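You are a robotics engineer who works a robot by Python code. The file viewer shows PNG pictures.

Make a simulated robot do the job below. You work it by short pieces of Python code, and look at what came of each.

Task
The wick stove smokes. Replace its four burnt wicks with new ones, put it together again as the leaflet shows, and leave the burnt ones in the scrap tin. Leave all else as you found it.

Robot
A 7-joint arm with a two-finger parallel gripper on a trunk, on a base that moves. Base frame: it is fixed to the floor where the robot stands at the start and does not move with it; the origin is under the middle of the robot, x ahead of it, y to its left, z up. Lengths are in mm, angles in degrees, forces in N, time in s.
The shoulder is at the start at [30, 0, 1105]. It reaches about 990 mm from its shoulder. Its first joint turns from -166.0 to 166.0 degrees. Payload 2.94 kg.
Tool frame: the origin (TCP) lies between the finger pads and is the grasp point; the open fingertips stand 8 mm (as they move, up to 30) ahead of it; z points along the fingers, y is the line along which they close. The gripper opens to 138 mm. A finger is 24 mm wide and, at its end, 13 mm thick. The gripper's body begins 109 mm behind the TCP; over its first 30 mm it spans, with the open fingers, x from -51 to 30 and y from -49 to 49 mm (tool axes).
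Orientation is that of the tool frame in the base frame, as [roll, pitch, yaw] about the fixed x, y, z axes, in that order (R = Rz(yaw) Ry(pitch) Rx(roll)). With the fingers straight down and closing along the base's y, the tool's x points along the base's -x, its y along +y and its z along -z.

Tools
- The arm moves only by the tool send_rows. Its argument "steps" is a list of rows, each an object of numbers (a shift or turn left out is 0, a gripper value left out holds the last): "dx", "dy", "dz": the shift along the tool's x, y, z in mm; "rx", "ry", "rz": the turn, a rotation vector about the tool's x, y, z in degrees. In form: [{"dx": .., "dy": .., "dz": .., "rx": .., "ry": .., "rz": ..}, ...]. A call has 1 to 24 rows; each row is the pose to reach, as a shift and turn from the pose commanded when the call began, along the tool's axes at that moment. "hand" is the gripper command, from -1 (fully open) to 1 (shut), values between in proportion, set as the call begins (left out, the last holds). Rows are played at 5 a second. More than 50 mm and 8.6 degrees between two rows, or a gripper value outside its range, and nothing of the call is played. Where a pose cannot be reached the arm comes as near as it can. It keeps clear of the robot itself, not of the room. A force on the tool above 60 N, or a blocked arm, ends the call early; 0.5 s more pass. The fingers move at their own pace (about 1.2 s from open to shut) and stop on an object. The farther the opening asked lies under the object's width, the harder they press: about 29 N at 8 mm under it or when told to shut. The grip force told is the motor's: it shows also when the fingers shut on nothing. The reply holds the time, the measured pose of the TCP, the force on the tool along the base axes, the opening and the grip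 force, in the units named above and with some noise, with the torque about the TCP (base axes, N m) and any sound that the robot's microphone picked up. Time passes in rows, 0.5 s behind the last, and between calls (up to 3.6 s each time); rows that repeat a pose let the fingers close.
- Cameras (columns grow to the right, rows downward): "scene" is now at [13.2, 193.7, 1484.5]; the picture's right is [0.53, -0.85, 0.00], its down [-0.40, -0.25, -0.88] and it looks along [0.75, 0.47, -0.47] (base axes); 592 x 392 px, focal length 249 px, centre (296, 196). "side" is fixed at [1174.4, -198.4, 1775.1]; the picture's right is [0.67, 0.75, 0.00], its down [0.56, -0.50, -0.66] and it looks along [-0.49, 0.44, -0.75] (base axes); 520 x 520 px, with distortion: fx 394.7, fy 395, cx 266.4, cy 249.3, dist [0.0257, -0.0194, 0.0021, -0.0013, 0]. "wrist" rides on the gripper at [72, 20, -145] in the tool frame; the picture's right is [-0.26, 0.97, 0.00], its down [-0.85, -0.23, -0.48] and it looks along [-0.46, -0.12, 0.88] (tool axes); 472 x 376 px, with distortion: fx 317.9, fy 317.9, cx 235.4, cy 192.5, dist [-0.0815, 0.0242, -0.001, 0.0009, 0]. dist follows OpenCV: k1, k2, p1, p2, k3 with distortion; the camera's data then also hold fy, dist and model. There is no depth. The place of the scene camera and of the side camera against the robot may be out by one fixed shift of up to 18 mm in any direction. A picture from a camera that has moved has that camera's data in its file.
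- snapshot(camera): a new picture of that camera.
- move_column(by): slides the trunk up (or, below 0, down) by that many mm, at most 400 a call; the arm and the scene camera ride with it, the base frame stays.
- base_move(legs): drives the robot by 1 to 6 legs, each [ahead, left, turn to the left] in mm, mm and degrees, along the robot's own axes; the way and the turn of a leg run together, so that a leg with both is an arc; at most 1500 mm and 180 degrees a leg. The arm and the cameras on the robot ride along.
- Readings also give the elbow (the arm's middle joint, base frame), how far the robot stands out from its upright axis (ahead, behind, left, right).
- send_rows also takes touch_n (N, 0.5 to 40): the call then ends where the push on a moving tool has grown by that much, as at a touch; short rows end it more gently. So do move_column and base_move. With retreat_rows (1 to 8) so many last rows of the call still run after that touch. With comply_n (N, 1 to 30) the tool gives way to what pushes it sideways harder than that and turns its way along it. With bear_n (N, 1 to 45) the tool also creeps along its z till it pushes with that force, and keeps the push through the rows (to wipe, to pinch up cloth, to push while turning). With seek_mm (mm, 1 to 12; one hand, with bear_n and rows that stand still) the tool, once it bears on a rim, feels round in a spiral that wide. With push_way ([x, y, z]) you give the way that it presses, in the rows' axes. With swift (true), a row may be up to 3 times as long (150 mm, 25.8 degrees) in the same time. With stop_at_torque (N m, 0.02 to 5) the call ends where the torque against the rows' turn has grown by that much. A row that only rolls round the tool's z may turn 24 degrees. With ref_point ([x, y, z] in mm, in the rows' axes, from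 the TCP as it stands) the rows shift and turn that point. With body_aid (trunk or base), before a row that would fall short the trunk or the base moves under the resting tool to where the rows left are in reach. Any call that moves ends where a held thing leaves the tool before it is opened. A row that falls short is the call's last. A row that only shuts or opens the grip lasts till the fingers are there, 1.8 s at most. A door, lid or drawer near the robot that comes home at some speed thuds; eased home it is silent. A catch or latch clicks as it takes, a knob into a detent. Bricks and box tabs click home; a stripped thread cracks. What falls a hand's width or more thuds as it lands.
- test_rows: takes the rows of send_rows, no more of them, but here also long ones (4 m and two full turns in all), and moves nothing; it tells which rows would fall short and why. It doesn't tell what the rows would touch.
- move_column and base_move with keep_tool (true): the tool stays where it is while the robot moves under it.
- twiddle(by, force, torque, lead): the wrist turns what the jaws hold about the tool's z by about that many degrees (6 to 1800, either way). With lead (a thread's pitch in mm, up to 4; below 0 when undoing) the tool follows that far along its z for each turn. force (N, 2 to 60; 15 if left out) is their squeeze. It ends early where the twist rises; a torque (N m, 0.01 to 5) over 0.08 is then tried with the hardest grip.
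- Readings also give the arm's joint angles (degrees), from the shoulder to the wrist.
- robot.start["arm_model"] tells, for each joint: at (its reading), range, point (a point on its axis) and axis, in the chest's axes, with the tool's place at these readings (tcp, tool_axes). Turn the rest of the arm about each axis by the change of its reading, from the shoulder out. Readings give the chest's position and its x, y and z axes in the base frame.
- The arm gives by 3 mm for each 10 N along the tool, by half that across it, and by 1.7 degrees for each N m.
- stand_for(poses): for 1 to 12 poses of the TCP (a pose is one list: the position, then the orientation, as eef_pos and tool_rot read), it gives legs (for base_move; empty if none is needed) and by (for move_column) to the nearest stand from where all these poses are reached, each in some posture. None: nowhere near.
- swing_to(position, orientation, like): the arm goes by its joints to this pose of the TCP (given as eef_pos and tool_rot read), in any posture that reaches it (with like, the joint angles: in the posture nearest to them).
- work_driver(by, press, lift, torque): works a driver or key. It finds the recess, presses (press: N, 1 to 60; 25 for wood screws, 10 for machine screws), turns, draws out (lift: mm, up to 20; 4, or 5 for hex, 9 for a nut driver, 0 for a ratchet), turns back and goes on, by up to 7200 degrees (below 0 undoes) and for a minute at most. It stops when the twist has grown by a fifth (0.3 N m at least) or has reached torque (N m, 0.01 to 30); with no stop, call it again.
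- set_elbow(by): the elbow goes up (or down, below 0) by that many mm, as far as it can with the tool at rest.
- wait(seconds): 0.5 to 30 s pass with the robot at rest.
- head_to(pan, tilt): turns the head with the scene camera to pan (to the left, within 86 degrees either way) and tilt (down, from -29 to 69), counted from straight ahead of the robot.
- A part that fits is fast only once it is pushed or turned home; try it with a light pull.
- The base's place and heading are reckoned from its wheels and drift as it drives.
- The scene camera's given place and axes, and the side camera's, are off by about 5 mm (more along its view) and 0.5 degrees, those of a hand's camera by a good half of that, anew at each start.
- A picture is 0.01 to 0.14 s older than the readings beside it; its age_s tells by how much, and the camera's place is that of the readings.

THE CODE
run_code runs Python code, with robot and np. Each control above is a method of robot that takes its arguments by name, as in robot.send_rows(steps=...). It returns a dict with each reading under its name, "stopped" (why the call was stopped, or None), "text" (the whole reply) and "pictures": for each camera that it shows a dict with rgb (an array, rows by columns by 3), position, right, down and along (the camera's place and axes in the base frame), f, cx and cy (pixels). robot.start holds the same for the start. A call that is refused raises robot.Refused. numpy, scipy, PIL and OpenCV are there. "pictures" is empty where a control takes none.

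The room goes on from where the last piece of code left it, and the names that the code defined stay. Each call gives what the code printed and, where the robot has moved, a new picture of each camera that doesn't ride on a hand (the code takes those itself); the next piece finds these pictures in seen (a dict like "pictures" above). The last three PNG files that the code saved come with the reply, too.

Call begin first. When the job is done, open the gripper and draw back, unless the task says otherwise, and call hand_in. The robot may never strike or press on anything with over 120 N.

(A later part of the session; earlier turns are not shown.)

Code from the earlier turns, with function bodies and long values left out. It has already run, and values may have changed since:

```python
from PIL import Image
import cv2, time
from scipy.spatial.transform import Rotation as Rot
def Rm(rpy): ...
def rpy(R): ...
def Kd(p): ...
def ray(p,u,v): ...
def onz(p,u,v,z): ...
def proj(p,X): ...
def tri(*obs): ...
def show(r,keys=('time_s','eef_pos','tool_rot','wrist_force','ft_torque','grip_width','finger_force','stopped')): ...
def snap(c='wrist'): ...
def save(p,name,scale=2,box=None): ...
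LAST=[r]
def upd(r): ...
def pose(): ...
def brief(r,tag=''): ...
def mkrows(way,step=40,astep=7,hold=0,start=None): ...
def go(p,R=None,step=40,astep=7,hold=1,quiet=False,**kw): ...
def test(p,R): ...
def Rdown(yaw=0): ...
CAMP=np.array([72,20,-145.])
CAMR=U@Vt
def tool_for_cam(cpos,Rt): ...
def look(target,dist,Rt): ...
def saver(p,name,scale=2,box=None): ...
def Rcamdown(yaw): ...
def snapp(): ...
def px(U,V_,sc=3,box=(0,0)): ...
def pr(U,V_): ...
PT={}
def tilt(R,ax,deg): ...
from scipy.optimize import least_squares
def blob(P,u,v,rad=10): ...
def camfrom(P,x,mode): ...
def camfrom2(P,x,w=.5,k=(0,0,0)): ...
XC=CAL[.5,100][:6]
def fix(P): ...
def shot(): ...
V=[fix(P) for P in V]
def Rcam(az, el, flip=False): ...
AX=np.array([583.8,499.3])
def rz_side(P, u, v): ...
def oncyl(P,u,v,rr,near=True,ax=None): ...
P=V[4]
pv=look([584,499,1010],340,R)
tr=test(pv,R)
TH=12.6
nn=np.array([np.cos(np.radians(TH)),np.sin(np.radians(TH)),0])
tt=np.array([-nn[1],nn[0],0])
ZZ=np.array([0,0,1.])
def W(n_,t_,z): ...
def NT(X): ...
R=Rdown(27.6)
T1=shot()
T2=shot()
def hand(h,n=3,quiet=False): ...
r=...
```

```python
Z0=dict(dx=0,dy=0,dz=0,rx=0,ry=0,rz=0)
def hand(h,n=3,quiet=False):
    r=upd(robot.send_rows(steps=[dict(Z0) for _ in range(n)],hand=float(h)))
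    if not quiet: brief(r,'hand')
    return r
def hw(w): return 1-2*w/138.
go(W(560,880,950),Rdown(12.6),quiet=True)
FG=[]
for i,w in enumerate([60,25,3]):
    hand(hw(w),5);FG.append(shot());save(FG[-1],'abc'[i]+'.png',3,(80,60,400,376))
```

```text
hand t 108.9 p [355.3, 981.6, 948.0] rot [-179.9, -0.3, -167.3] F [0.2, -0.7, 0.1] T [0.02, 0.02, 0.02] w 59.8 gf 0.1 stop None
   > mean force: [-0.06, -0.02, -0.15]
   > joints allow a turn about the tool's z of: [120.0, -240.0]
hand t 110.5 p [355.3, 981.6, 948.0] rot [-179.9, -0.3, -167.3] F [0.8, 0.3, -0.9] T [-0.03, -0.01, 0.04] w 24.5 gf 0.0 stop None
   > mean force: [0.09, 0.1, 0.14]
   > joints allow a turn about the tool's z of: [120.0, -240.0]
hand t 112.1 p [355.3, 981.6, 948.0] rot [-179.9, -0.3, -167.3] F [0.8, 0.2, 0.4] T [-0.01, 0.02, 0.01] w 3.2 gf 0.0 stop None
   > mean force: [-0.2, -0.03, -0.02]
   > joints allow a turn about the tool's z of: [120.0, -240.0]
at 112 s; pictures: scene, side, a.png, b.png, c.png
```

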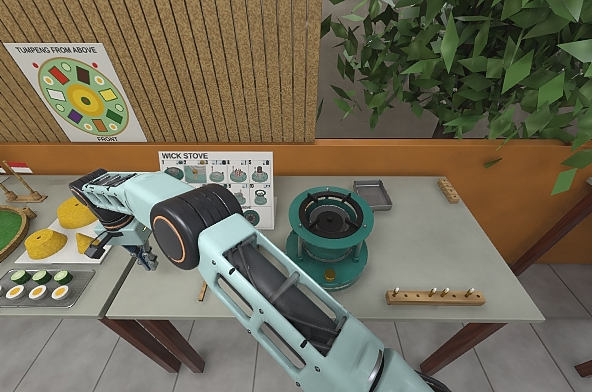

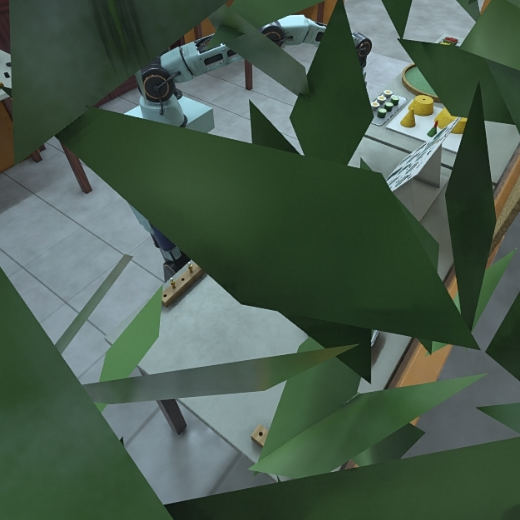

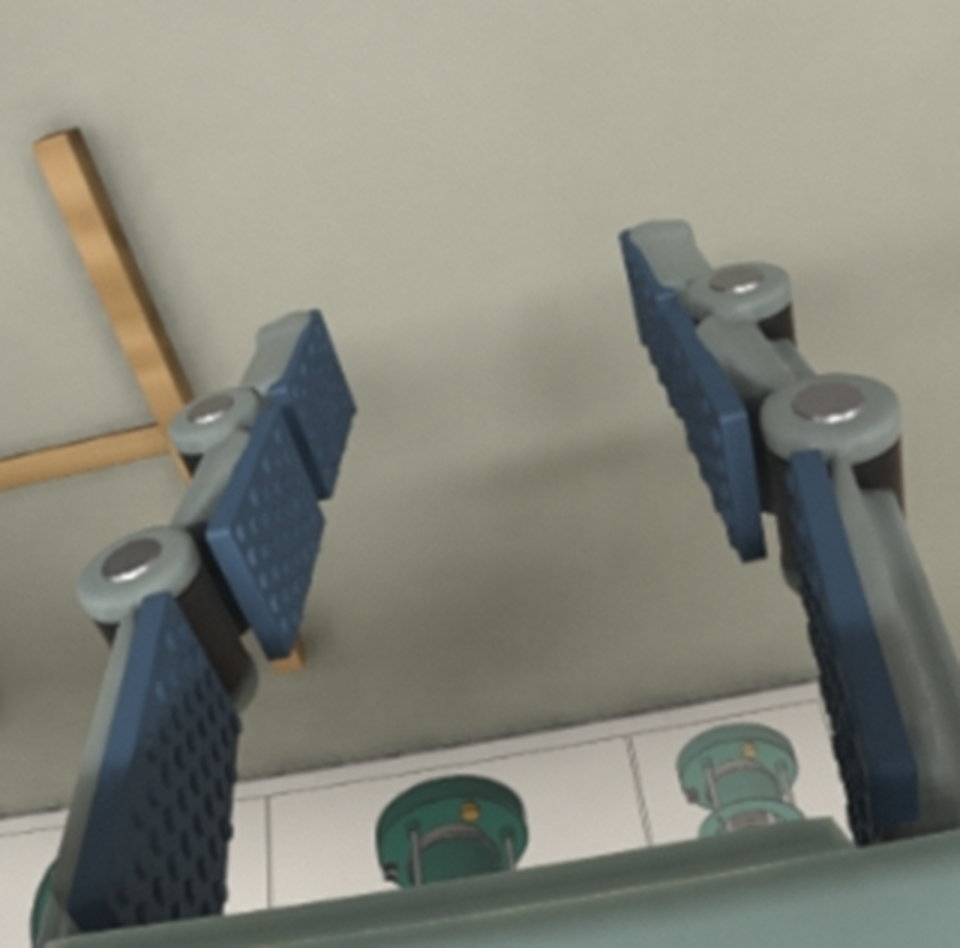

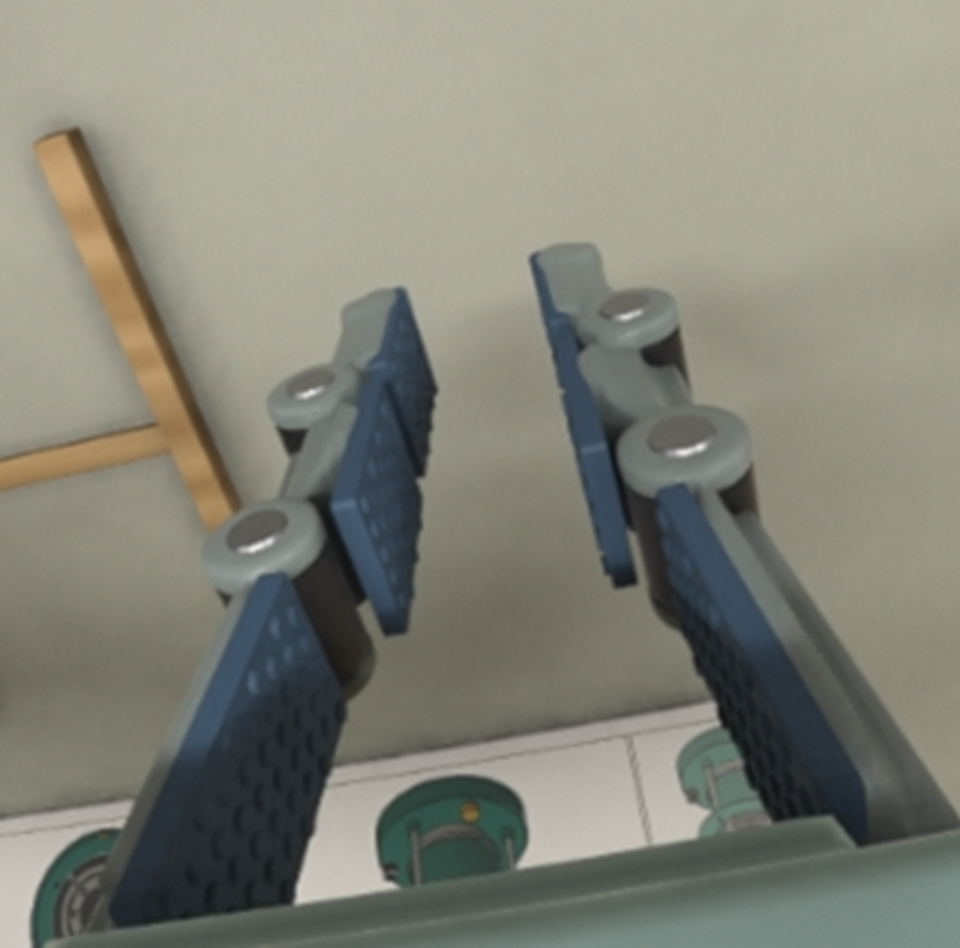

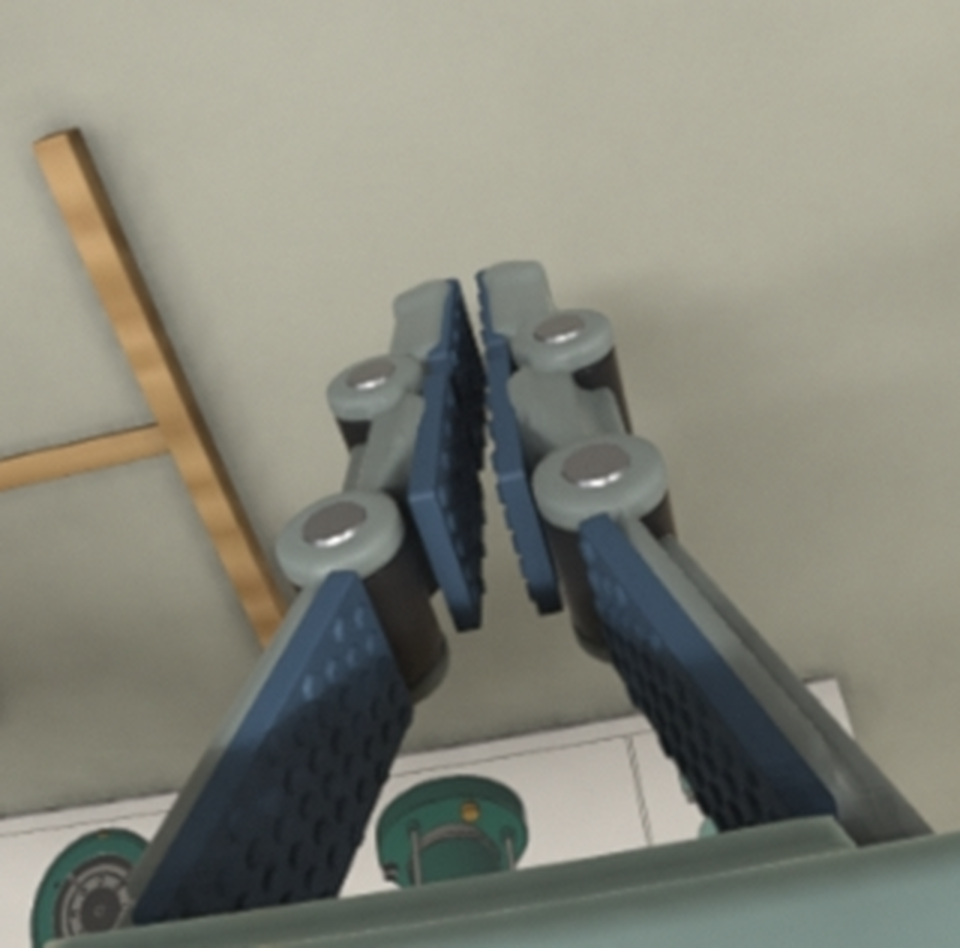

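```python
def toolcam(P):
    Q=dict(P);Rc=CAMR@Rot.from_rotvec(np.radians(XC[3:6])).as_matrix()
    Q.update(position=CAMP+XC[:3],right=Rc[:,0],down=Rc[:,1],along=Rc[:,2]);return Q
TC=toolcam(FG[0])
def onplane(P,u,v,ax,val):
    o,d=ray(P,u,v);return o+d*(val-o[ax])/d[ax]
b=(80,60)
for nme,q in {'60L':(319,310),'60R':(620,235),'25L':(404,288),'25R':(531,256),'3L':(458,279),'3R':(477,274)}.items():
    print(nme,onplane(TC,*px(*q,3,b),0,12))
for nme,q in {'60Lf':(356,408),'25Lf':(438,388),'60L base':(330,497)}.items():
    print(nme,onplane(TC,*px(*q,3,b),0,-12))
print('open',onplane(TC,*px(347,587),0,12),onplane(TC,*px(397,686),0,-12),onplane(TC,*px(1106,398),0,12),onplane(TC,*px(1116,520),0,-12))
def touch(d,R=None,tn=3,step=2,**kw):
    p0,R0=pose();d=np.array(d,float)
    n_=int(min(24,np.ceil(np.linalg.norm(d)/step)))
    rows=mkrows([(p0+d,R0 if R is None else R)],np.linalg.norm(d)/n_+1e-6)
    r=upd(robot.send_rows(steps=rows,touch_n=tn,**kw));brief(r,'touch');return r
go(W(560,880,855),Rdown(12.6),hold=2)
r=touch([0,0,-40],tn=3)
```

```text
60L [ 12.   -28.93  24.06]
60R [12.   30.41 24.09]
25L [ 12.   -11.67  24.41]
25R [12.   13.38 24.6 ]
3L [12.   -0.88 22.01]
3R [12.    2.82 22.16]
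60Lf [-12.   -29.52  27.02]
25Lf [-12.   -11.76  27.38]
60L base [-12.   -30.68  -5.49]
open [ 12.   -66.38   2.13] [-12.   -68.02   5.06] [12.   69.06  4.13] [-12.    69.88   6.09]
go t 113.3 p [353.8, 979.6, 853.5] rot [-179.6, 0.1, -167.3] F [-0.3, -0.7, -0.4] T [0.0, 0.04, 0.01] w 3.2 gf 0.1 stop None
   > mean force: [0.18, 0.02, -0.43]
   > joints allow a turn about the tool's z of: [120.0, -240.0]
touch t 117.1 p [354.7, 980.2, 826.8] rot [-179.7, 0.1, -167.3] F [-1.0, 0.0, 0.6] T [-0.03, 0.02, 0.0] w 3.2 gf 0.0 stop stopped in row 17: the force on the tool changed by as much as was asked; the commanded pose now lies on the row's line, as far along as the tool got
   > joints allow a turn about the tool's z of: [120.0, -240.0]
   > stopped in row 17: the force on the tool changed by as much as was asked; the commanded pose now lies on the row's line, as far along as the tool got
at 117 s; pictures: scene, side
```

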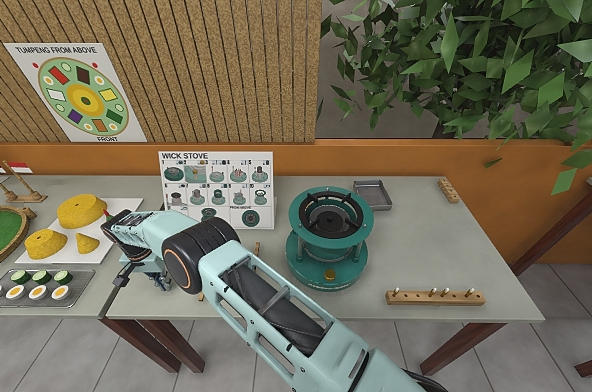

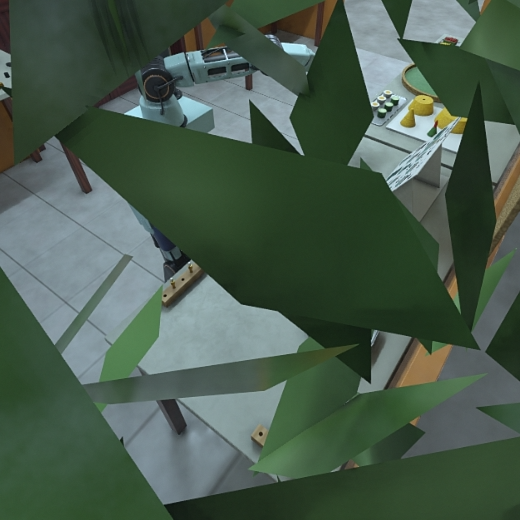

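```python
def brief(r,tag=''):
    st=r.get('stopped')
    print(tag,'t',r.get('time_s'),'p',r.get('eef_pos'),'NT',NT(r['eef_pos']).round(1),'rot',r.get('tool_rot'),'F',r.get('mean force',r.get('wrist_force')),'T',r.get('ft_torque'),'w',r.get('grip_width'),'gf',r.get('finger_force'))
    std=('time_s','eef_pos','tool_rot','wrist_force','ft_torque','grip_width','finger_force','joint angles','elbow','trunk travel','robot x','stands out','chest','head pan','mean force','joints allow')
    for l in r['text'].split('\n'):
        if not l.startswith(std): print('   >',l[:400])
def wait(s_=1.):
    r=upd(robot.wait(seconds=s_));brief(r,'wait');return r
for w in [3,25,45,138]:
    go(W(560,880,842),Rdown(12.6),quiet=True);hand(hw(w),5,quiet=True)
    if w==138: go(W(560,880,825),quiet=True)
    r=touch([0,0,-24],tn=3,step=1)
    print('  blend z',shot()['tcp'][2])
go(W(560,880,900),quiet=True)
```

```text
touch t 123.2 p [353.9, 979.9, 826.6] NT [559.1 879.1 826.6] rot [179.9, 0.1, -167.3] F [-0.6, -0.8, -0.3] T [0.02, 0.01, -0.03] w 3.2 gf 0.1
   > stopped in row 19: the force on the tool changed by as much as was asked; the commanded pose now lies on the row's line, as far along as the tool got
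  blend z 826.8566156152198
touch t 129.1 p [353.2, 981.7, 829.6] NT [558.8 881.  829.6] rot [179.9, 0.1, -167.3] F [0.2, -0.2, 0.3] T [0.0, -0.02, 0.01] w 25.0 gf 0.1
   > stopped in row 16: the force on the tool changed by as much as was asked; the commanded pose now lies on the row's line, as far along as the tool got
  blend z 829.3370367574965
touch t 134.7 p [355.6, 981.4, 828.5] NT [561.1 880.2 828.5] rot [179.9, 0.0, -167.8] F [0.7, -0.1, 1.4] T [-0.02, -0.01, -0.03] w 44.7 gf 0.2
   > stopped in row 15: the force on the tool changed by as much as was asked; the commanded pose now lies on the row's line, as far along as the tool got
  blend z 829.5448607246307
touch t 142.6 p [354.7, 981.7, 808.2] NT [560.3 880.7 808.2] rot [-180.0, -0.1, -167.3] F [-0.3, -1.1, 0.4] T [-0.01, -0.04, -0.01] w 138.2 gf 0.1
   > stopped in row 20: the force on the tool changed by as much as was asked; the commanded pose now lies on the row's line, as far along as the tool got
  blend z 808.0859160816588
at 144 s; pictures: scene, side
```

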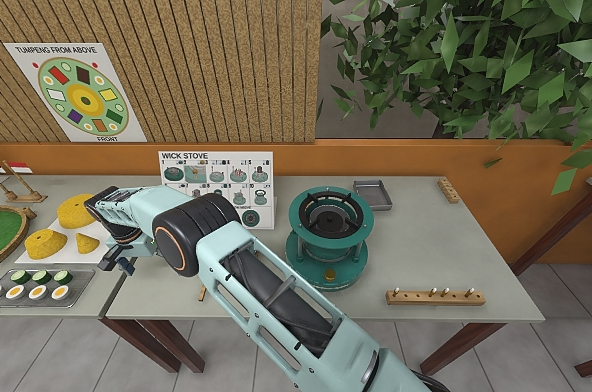

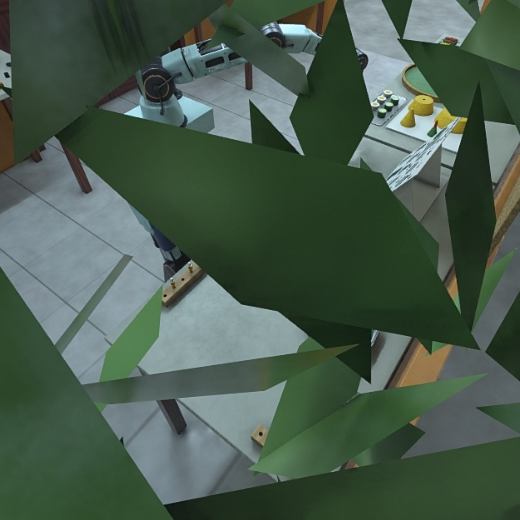

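```python
from PIL import ImageDraw
ZT=800.
def circ(c,r_,z,n_=72):
    a=np.linspace(0,2*np.pi,n_+1);return np.stack([c[0]+r_*np.cos(a),c[1]+r_*np.sin(a),np.full_like(a,z)],1)
def over(P,name,circles=(),pts=(),sc=3,box=None,gain=1.,gamma=1.):
    a=P['rgb'].astype(float)/255;a=(np.clip(a*gain,0,1)**gamma*255).astype(np.uint8)
    im=Image.fromarray(a);box=box or (0,0,im.width,im.height)
    im=im.crop(box);im=im.resize((int(im.width*sc),int(im.height*sc)),Image.BICUBIC);d=ImageDraw.Draw(im)
    def m(q): return ((q-np.array(box[:2])+.5)*sc-.5)
    for c_ in circles:
        for q in m(proj(P,circ(*c_))): d.ellipse([q[0]-1,q[1]-1,q[0]+1,q[1]+1],fill=(255,255,0))
    for X in pts:
        q=m(proj(P,X))[0];d.line([q[0]-6,q[1],q[0]+6,q[1]],fill=(255,0,255));d.line([q[0],q[1]-6,q[0],q[1]+6],fill=(255,0,255))
    if name: im.save(name)
    return im
go(W(560,880,1150),Rdown(12.6),quiet=True)
SC=np.array([584,499,1020.]);V2=[]
for i,yw in enumerate([-45,27.6,95]):
    R=Rdown(yw);r=go(look(SC,270,R),R,hold=4);V2.append(shot())
    over(V2[-1],'abc'[i]+'.png',[(AX,124.5,1019),(AX,94,1023),(AX,76,1023)],[PT[k] for k in 'ABCK'],gamma=.65)
```

```text
go t 149.5 p [553.8, 544.1, 1114.4] NT [ 659.2  410.2 1114.4] rot [-179.9, 0.3, 134.9] F [0.27, -0.37, 0.08] T [-0.01, -0.01, -0.03] w 138.2 gf 0.0
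go t 152.6 p [532.4, 486.9, 1111.4] NT [ 625.8  359.  1111.4] rot [179.9, 0.2, -152.2] F [0.24, 0.06, -0.05] T [0.01, 0.01, -0.02] w 138.2 gf 0.1
go t 155.5 p [575.3, 447.6, 1110.3] NT [ 659.1  311.3 1110.3] rot [179.9, 0.4, -85.1] F [-0.3, -0.11, 0.02] T [0.0, 0.02, 0.03] w 138.2 gf 0.1
at 156 s; pictures: scene, side, a.png, b.png, c.png
```

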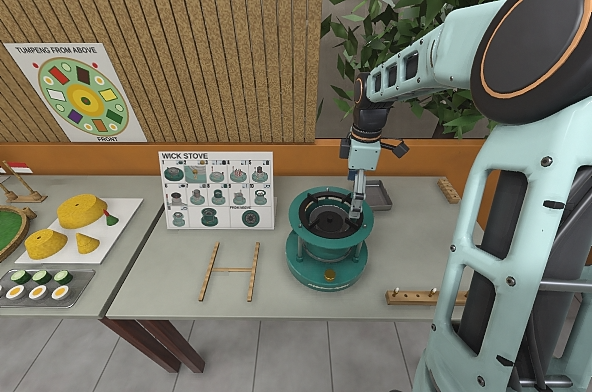

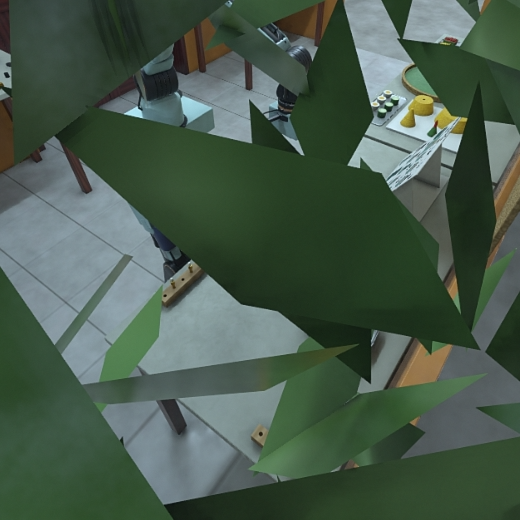

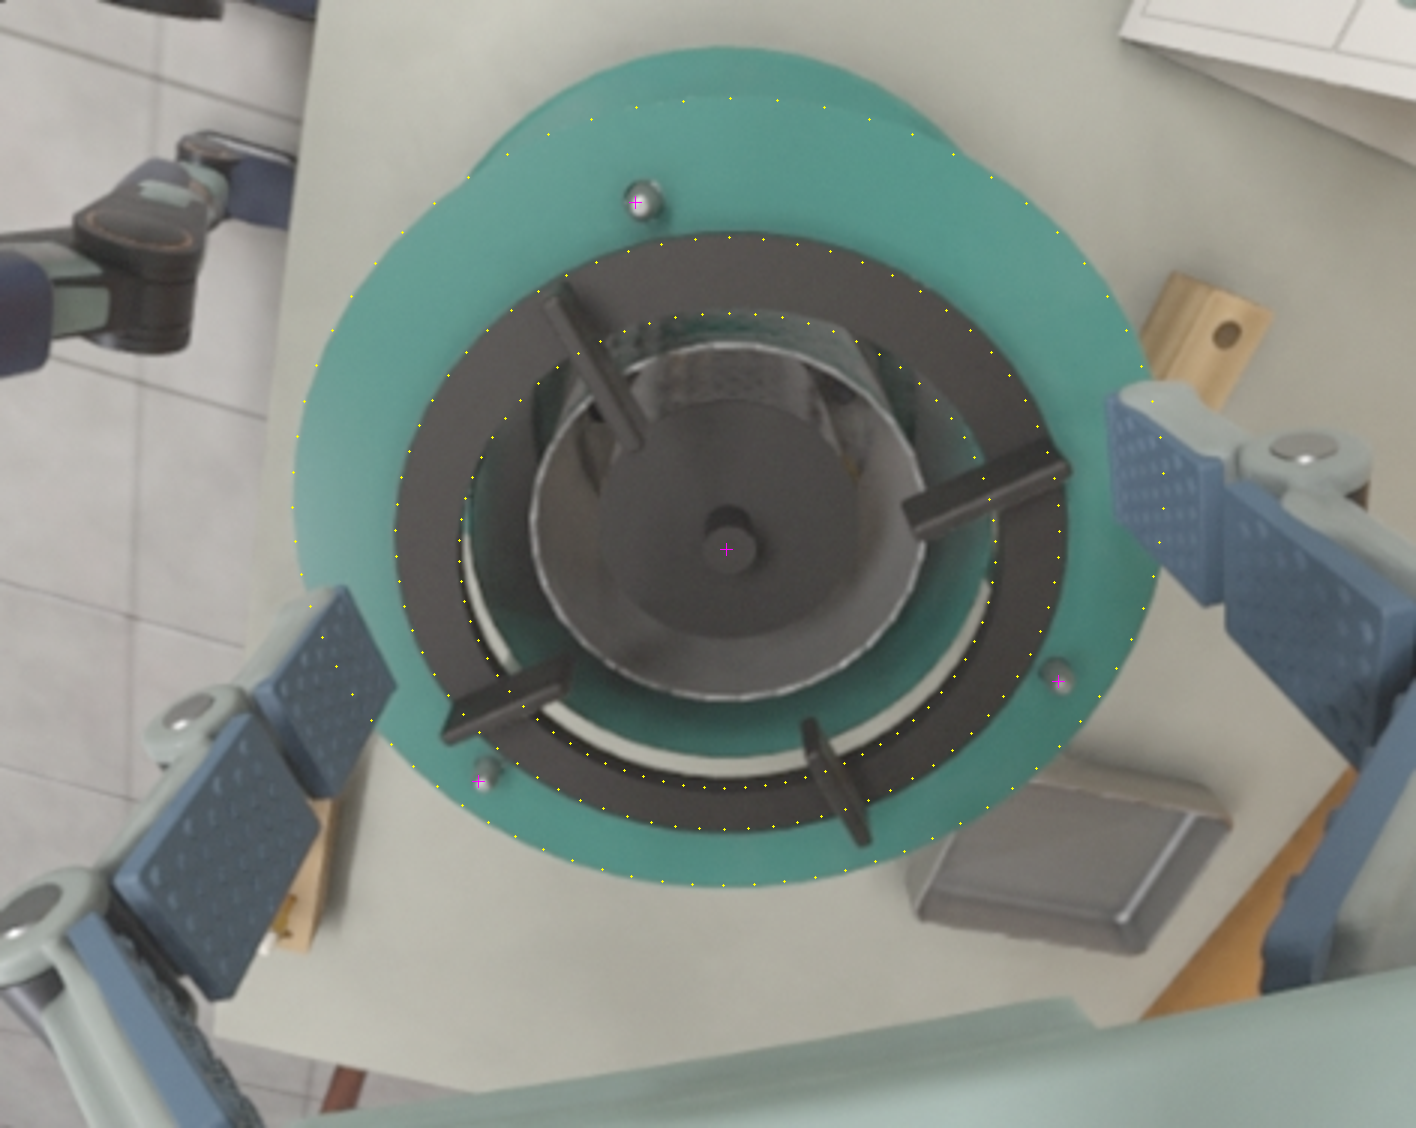

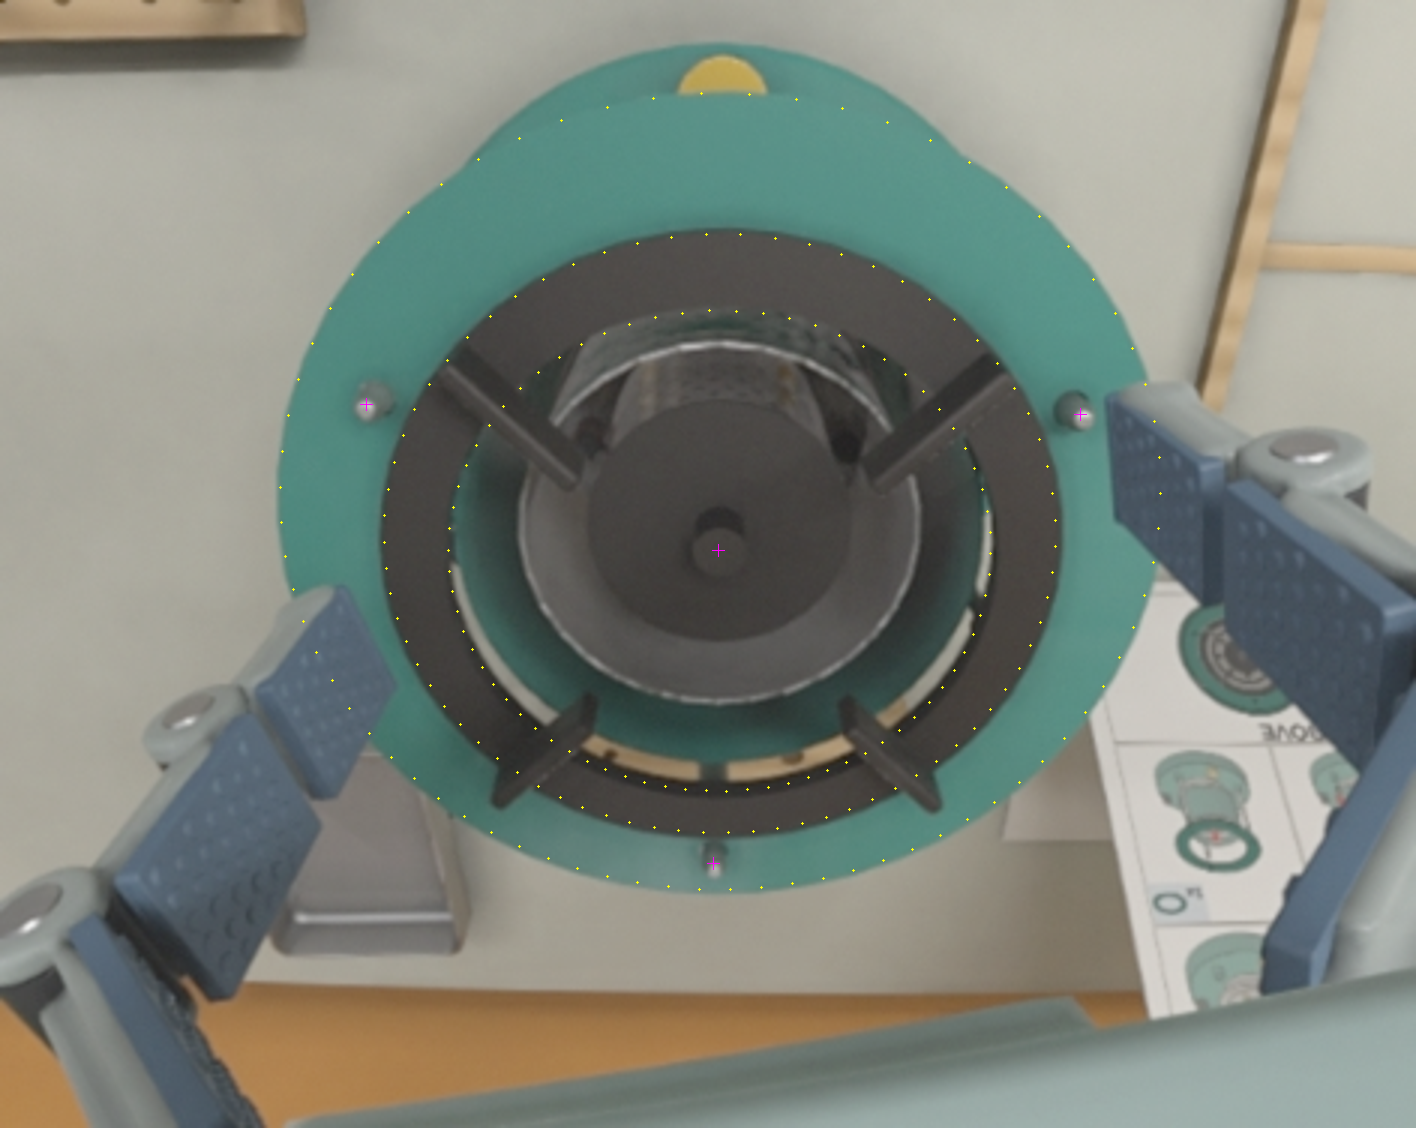

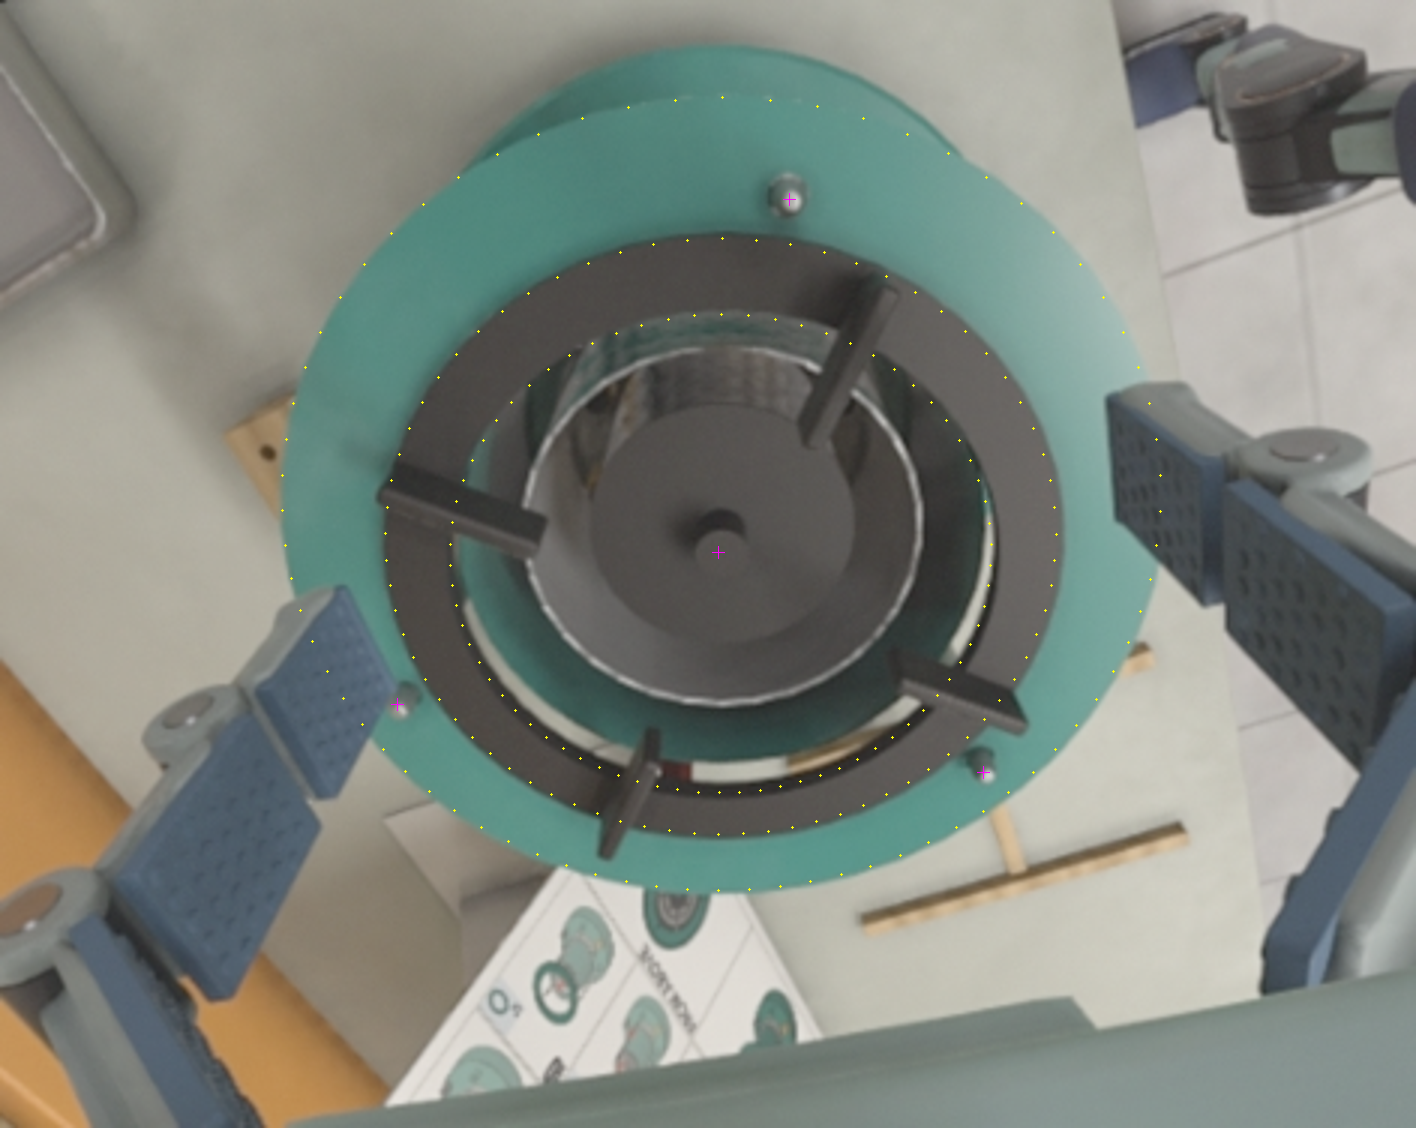

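```python
def t3(*q): 
    return tri(*[(V2[i],*px(*a)) for i,a in enumerate(q) if a])
def pol(X,ax=None):
    ax=AX if ax is None else ax
    d=np.array(X)[:2]-ax;return np.array([np.linalg.norm(d),np.degrees(np.arctan2(d[1],d[0])),X[2]])
LG={}
for k,q in dict(FRo=[(448,737),(446,368),(886,289)],FRi=[(568,688),(572,483),(813,440)],FLo=[(556,293),(1003,372),(1023,727)],FLi=[(635,443),(882,485),(905,680)],BRo=[(864,842),(499,802),(381,495)],BLo=[(1066,468),(935,806),(606,854)],
   A=[(483,783),(366,408),(790,202)],B=[(640,206),(1083,417),(987,776)],C=[(1062,684),(714,870),(401,708)],K=[(730,549),(719,551),(720,553)],
   hA=[(488,770),(375,399),(788,193)],hB=[(643,199),(1073,409),(981,761)],hC=[(1056,673),(714,854),(406,697)]).items():
    X,e=t3(*q);LG[k]=X;print(k,X,pol(X),e)
def fitcircle(obsl,x0):
    def f(x): return [np.linalg.norm(onz(P,u,v,x[3])[:2]-x[:2])-x[2] for P,u,v in obsl]
    so=least_squares(f,x0);return so.x,so.fun.std()
def cl(views,lists,sc=3,box=(0,0)): return [(P,*px(*q,sc,box)) for P,l in zip(views,lists) for q in l]
print('outer sleeve',fitcircle(cl(V2,[[(730,344),(533,520),(925,515),(727,697)],[(720,343),(521,520),(918,520),(719,701)],[(722,346),(525,520),(921,520),(722,704)]]),[584,499,58,990]))
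print('lid',fitcircle(cl(V2,[[(730,399),(599,520),(860,515),(727,638)],[(720,400),(588,520),(852,520),(719,641)],[(722,402),(592,520),(854,520),(722,644)]]),[584,499,40,990]))
print('shield inner/out far',fitcircle(cl(V2,[[(727,758),(990,580),(470,540)],[(720,762),(460,566),(982,550)],[(722,762),(475,605),(980,590)]]),[584,499,78,1004]))
print('trivet out',fitcircle(cl(V2,[[(730,231),(394,530),(1068,530),(727,833)],[(720,227),(380,530),(1064,530),(719,838)],[(722,232),(383,530),(1066,530),(722,839)]]),[584,499,95,1023]))
print('ring out',fitcircle(cl(V2,[[(730,97),(293,480),(727,888)],[(720,92),(277,490),(719,894)],[(722,96),(282,490),(722,893)]]),[584,499,125,1019]))
```

```text
FRo [ 533.5   421.37 1039.66] [  92.75 -122.84 1039.66] [1.08 0.32 0.78]
FRi [ 555.5   454.92 1039.58] [  52.63 -122.52 1039.58] [2.04 0.21 2.12]
FLo [ 505.51  551.32 1037.99] [  94.    146.4  1037.99] [1.63 1.34 1.57]
FLi [ 538.45  529.4  1039.83] [  54.42  146.43 1039.83] [1.32 0.72 1.79]
BRo [ 662.1   449.51 1040.65] [  92.79  -32.45 1040.65] [0.39 0.1  0.49]
BLo [ 634.25  577.74 1040.77] [  93.26   57.25 1040.77] [0.93 0.22 0.86]
A [ 551.5   400.46 1028.95] [ 103.99 -108.1  1028.95] [0.71 0.32 0.63]
B [ 513.69  577.26 1028.96] [ 104.85  131.97 1028.96] [1.03 0.3  0.76]
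C [ 685.86  521.69 1028.3 ] [ 104.49   12.37 1028.3 ] [0.5  0.82 1.04]
K [ 584.32  499.71 1001.81] [   0.67   38.19 1001.81] [0.61 0.21 0.56]
hA [ 551.61  399.79 1021.34] [ 104.59 -107.93 1021.34] [0.98 0.24 1.04]
hB [ 513.78  577.71 1021.12] [ 105.12  131.76 1021.12] [0.81 0.11 0.87]
hC [ 685.86  521.7  1021.95] [ 104.49   12.38 1021.95] [0.63 0.36 0.66]
outer sleeve (array([583.69, 499.81,  60.78, 994.81]), np.float64(0.5135588715086487))
lid (array([583.76, 499.97,  41.67, 986.7 ]), np.float64(0.6544186489354068))
shield inner/out far (array([ 584.09,  499.97,   79.02, 1004.12]), np.float64(1.2435220672827905))
trivet out (array([ 583.7 ,  499.76,   95.56, 1023.39]), np.float64(0.5332101268375786))
ring out (array([ 583.95,  499.4 ,  124.75, 1020.02]), np.float64(0.4282726421107694))
at 156 s; pictures: none, as the robot has not moved
```

```python
AX=np.array([583.8,499.7]);SH=12.2
def gray(P): return cv2.cvtColor(P['rgb'],cv2.COLOR_RGB2GRAY).astype(np.float32)
def shift(Pa,Pb,box=(140,40,350,300)):
    a=gray(Pa)[box[1]:box[3],box[0]:box[2]];b=gray(Pb)[box[1]:box[3],box[0]:box[2]]
    M=np.eye(2,3,dtype=np.float32)
    _,M=cv2.findTransformECC(a,b,M,cv2.MOTION_TRANSLATION,(3,60,1e-5),None,3);return M[:,2]
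Pa=shot()
def row(dx=0,dy=0,dz=0,rx=0,ry=0,rz=0): return dict(dx=float(dx),dy=float(dy),dz=float(dz),rx=float(rx),ry=float(ry),rz=float(rz))
print(LAST[0]['eef_pos'],Pa['tcp'])
for d in [(0,0,-20),(20,0,0),(-20,0,0),(0,20,0),(0,-20,0),(0,0,-2),(0,0,0)]:
    r=upd(robot.send_rows(steps=[row(*d),row(*d),row(),row(),row(),row()]));P0=snapp();P=fix(P0)
    print(d,r['eef_pos'],r['tool_rot'],P0['position'],P['tcp'],shift(Pa,P),r['joint angles'])
```

```text
[575.3, 447.6, 1110.3] [ 575.81  446.9  1111.6 ]
(0, 0, -20) [576.0, 447.1, 1111.5] [179.9, 0.4, -85.1] [ 562.   372.1 1255.4] [ 575.77  446.75 1111.16] [-0.66  0.52] [17.1, 24.6, 19.9, 95.3, -8.9, 61.6, -77.0]
(20, 0, 0) [574.4, 446.4, 1110.8] [179.9, 0.4, -85.1] [ 562.9  372.  1255.9] [ 575.6   446.44 1111.12] [-0.34  1.12] [17.1, 24.6, 19.9, 95.3, -8.9, 61.7, -77.1]
(-20, 0, 0) [575.8, 447.8, 1111.1] [179.8, 0.3, -85.1] [ 562.6  373.4 1256.2] [ 575.98  447.66 1111.31] [-0.12 -0.23] [16.9, 24.7, 19.8, 95.0, -9.0, 61.9, -76.9]
(0, 20, 0) [574.8, 446.6, 1112.2] [179.8, 0.3, -85.1] [ 562.8  373.7 1254.4] [ 575.52  447.07 1110.88] [-1.52  0.74] [16.9, 24.6, 19.8, 95.4, -9.0, 61.7, -76.9]
(0, -20, 0) [575.3, 446.1, 1111.8] [179.9, 0.3, -85.1] [ 562.4  371.7 1255.8] [ 575.76  445.78 1111.38] [-0.16  1.31] [16.9, 24.7, 19.7, 95.3, -9.0, 61.6, -77.0]
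(0, 0, -2) [575.2, 447.1, 1112.7] [179.8, 0.3, -85.1] [ 562.4  372.8 1256.2] [ 575.49  446.95 1112.07] [-0.9  -0.02] [16.8, 24.6, 19.7, 95.2, -9.0, 61.8, -76.9]
(0, 0, 0) [575.2, 447.1, 1112.7] [179.8, 0.3, -85.1] [ 562.4  372.7 1256.3] [ 575.5   446.9  1112.12] [-0.9  -0.05] [16.8, 24.6, 19.7, 95.2, -9.0, 61.8, -76.9]
at 165 s; pictures: scene, side
```

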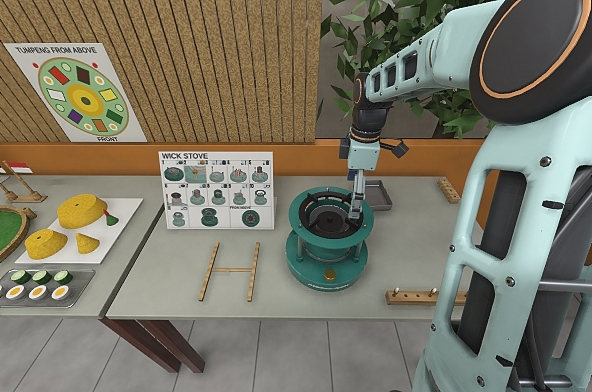

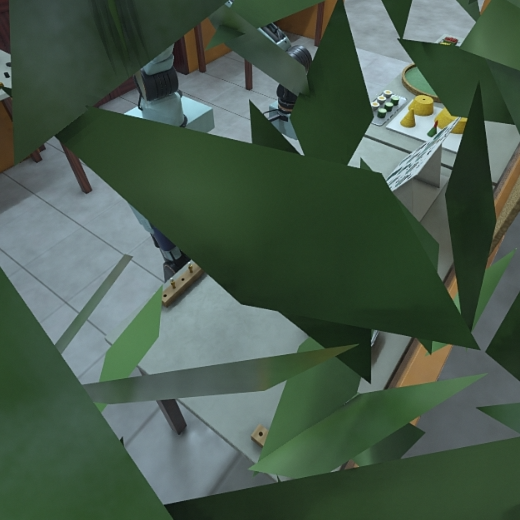

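```python
P=shot();ST=dict(p=P['tcp'].copy(),R=P['Rt'].copy(),v=.3,P=P)
def meas():
    P=shot();ST['P']=P;return P['tcp'],P['Rt']
def after(r,pt,Rt,dist,ang,contact=False):
    pm,Rme=meas()
    if r['stopped'] or 'out of reach' in r['text']:
        ST.update(p=pm.copy(),R=Rme.copy(),v=.6);return
    if contact:
        ST.update(p=np.array(pt,float),R=Rt.copy());return
    v=ST['v']+(.004*dist)**2+(.01*ang)**2+.03;k=v/(v+.45)
    kr=min(.7,.3+ang/60+dist/600)
    ST.update(p=pt+k*(pm-pt),R=Rt@Rot.from_rotvec(kr*Rot.from_matrix(Rt.T@Rme).as_rotvec()).as_matrix(),v=v*(1-k))
def mv(p,R=None,step=35,astep=7,hold=3,quiet=False,contact=False,via=(),**kw):
    p=np.array(p,float);R=ST['R'] if R is None else R
    way=list(via)+[(p,R)]
    while True:
        p0,R0=ST['p'].copy(),ST['R'].copy()
        rows=mkrows(way[:1],step,astep,0,start=(p0,R0));k=1
        while k<len(way) and len(mkrows(way[:k+1],step,astep,0,start=(p0,R0)))+hold<=24:
            k+=1;rows=mkrows(way[:k],step,astep,0,start=(p0,R0))
        done=k==len(way) and len(rows)+hold<=24
        if done: rows+=[dict(rows[-1]) for _ in range(hold)]
        elif len(rows)+hold>24: rows=rows[:min(20,len(rows)-1)];k=0
        q=rows[-1];pt=p0+R0@[q['dx'],q['dy'],q['dz']];Rt=R0@Rot.from_rotvec(np.radians([q['rx'],q['ry'],q['rz']])).as_matrix()
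        r=upd(robot.send_rows(steps=rows,**kw))
        after(r,pt,Rt,np.linalg.norm(pt-p0),np.linalg.norm([q['rx'],q['ry'],q['rz']]),contact)
        bad=r['stopped'] or 'out of reach' in r['text']
        if bad or done: break
        way=way[k:]
    if not quiet or bad or 'sound' in r['text']: brief(r,'mv')
    return r
def fine(p,R=None,**kw):
    r=mv(p,R,quiet=True,**kw)
    if r['stopped']: return r
    if np.linalg.norm(ST['p']-p)>.5: r=mv(p,R,quiet=True,**{k:v for k,v in kw.items() if k!='via'})
    brief(r,'fine');print('     est',ST['p'],'blend',ST['P']['tcp']);return r
def down(dz,tn=3,step=1.5,xy=None,R=None,**kw):
    p=ST['p']+[0,0,-dz]
    if xy is not None: p[:2]=xy
    return mv(p,R,step=max(step,np.linalg.norm(p-ST['p'])/20.5),touch_n=tn,**kw)
def PP(r_,a,z,ax=None):
    ax=AX if ax is None else ax
    return np.array([ax[0]+r_*np.cos(np.radians(a)),ax[1]+r_*np.sin(np.radians(a)),z])
aT=SH-135;RT=Rdown(aT+180);gT=PP(75,aT,1053)
hand(hw(20),6)
fine(gT+[0,0,35],RT)
over(shot(),'a.png',[],[PP(75,aT,1040.5),PP(75,aT,1023.4)],gamma=.65)
```

```text
hand t 167.0 p [575.2, 447.1, 1112.7] NT [ 658.9  310.9 1112.7] rot [179.8, 0.3, -85.1] F [0.01, -0.12, -0.1] T [0.01, 0.01, 0.03] w 19.8 gf 0.2
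fine t 168.9 p [543.6, 436.7, 1088.1] NT [ 625.8  307.6 1088.1] rot [-179.7, 0.0, -122.8] F [0.0, 0.21, -0.31] T [-0.02, 0.05, -0.02] w 19.8 gf 0.1
     est [ 543.55  436.58 1087.97] blend [ 543.89  436.5  1087.94]
at 169 s; pictures: scene, side, a.png
```

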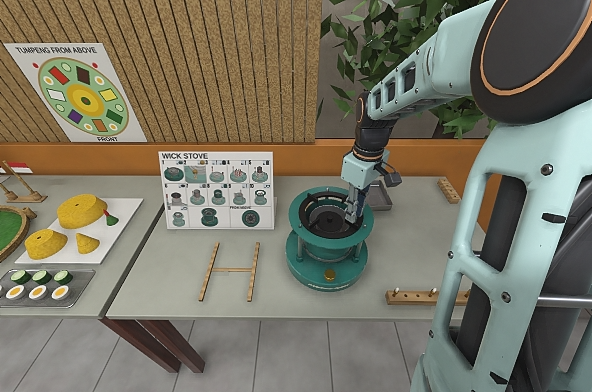

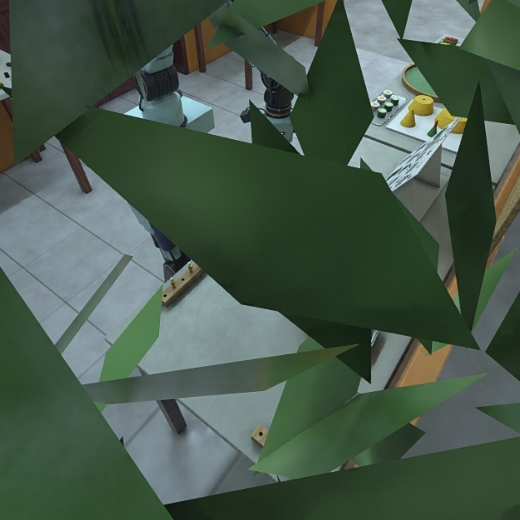

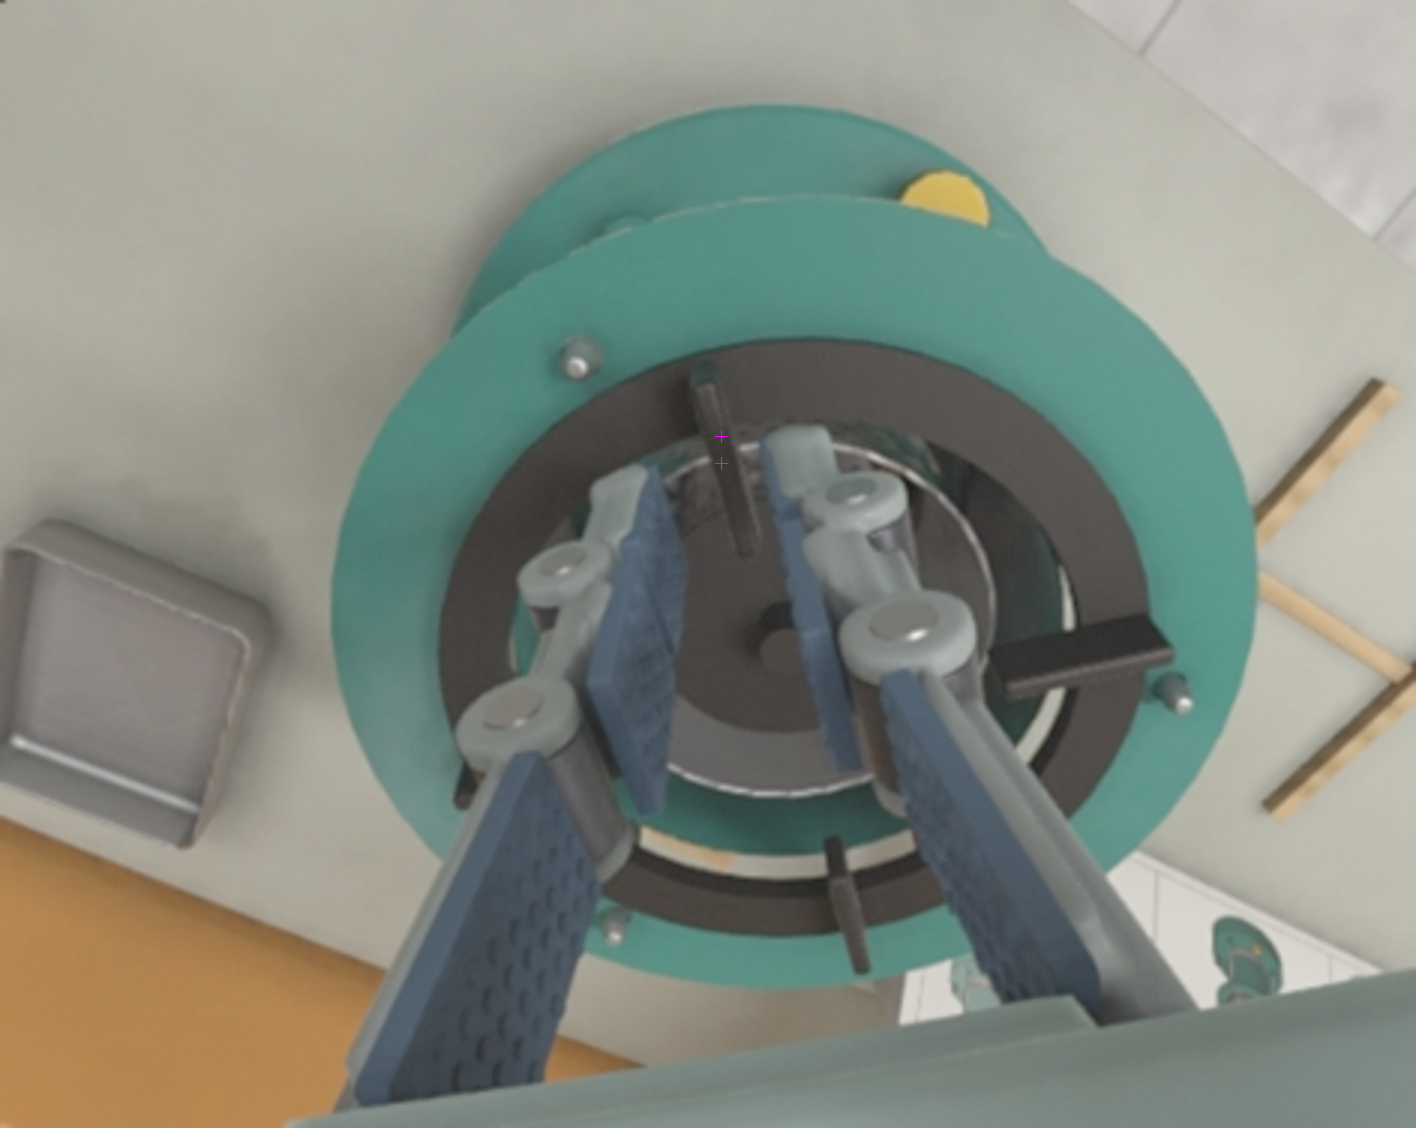

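```python
mv(gT+[0,0,12],RT,quiet=True)
r=down(12,tn=3,xy=gT[:2])
r=hand(1,6);G_T=(ST['p'].copy(),ST['R'].copy());PT0=shot()
over(PT0,'a.png',gamma=.65)
r=mv(ST['p']+[0,0,20],step=2.5,hold=4,contact=True)
PT1=shot();over(PT1,'b.png',[(AX,95.5,1043.4)],gamma=.65)
```

```text
mv t 172.4 p [542.6, 436.8, 1052.5] NT [ 624.8  307.9 1052.5] rot [-179.8, -0.1, -122.7] F [-0.19, 0.1, -0.17] T [-0.01, -0.01, -0.02] w 19.8 gf 0.1
hand t 174.2 p [542.7, 436.8, 1052.4] NT [ 624.9  307.9 1052.4] rot [-179.9, -0.1, -122.9] F [0.24, -0.04, -0.08] T [-0.05, 0.0, -0.09] w 5.8 gf 28.6
mv t 176.7 p [541.3, 437.2, 1072.9] NT [ 623.6  308.6 1072.9] rot [-179.9, -0.2, -122.8] F [0.03, 0.06, -2.68] T [-0.22, 0.12, 0.0] w 5.8 gf 28.1
at 177 s; pictures: scene, side, a.png, b.png
```

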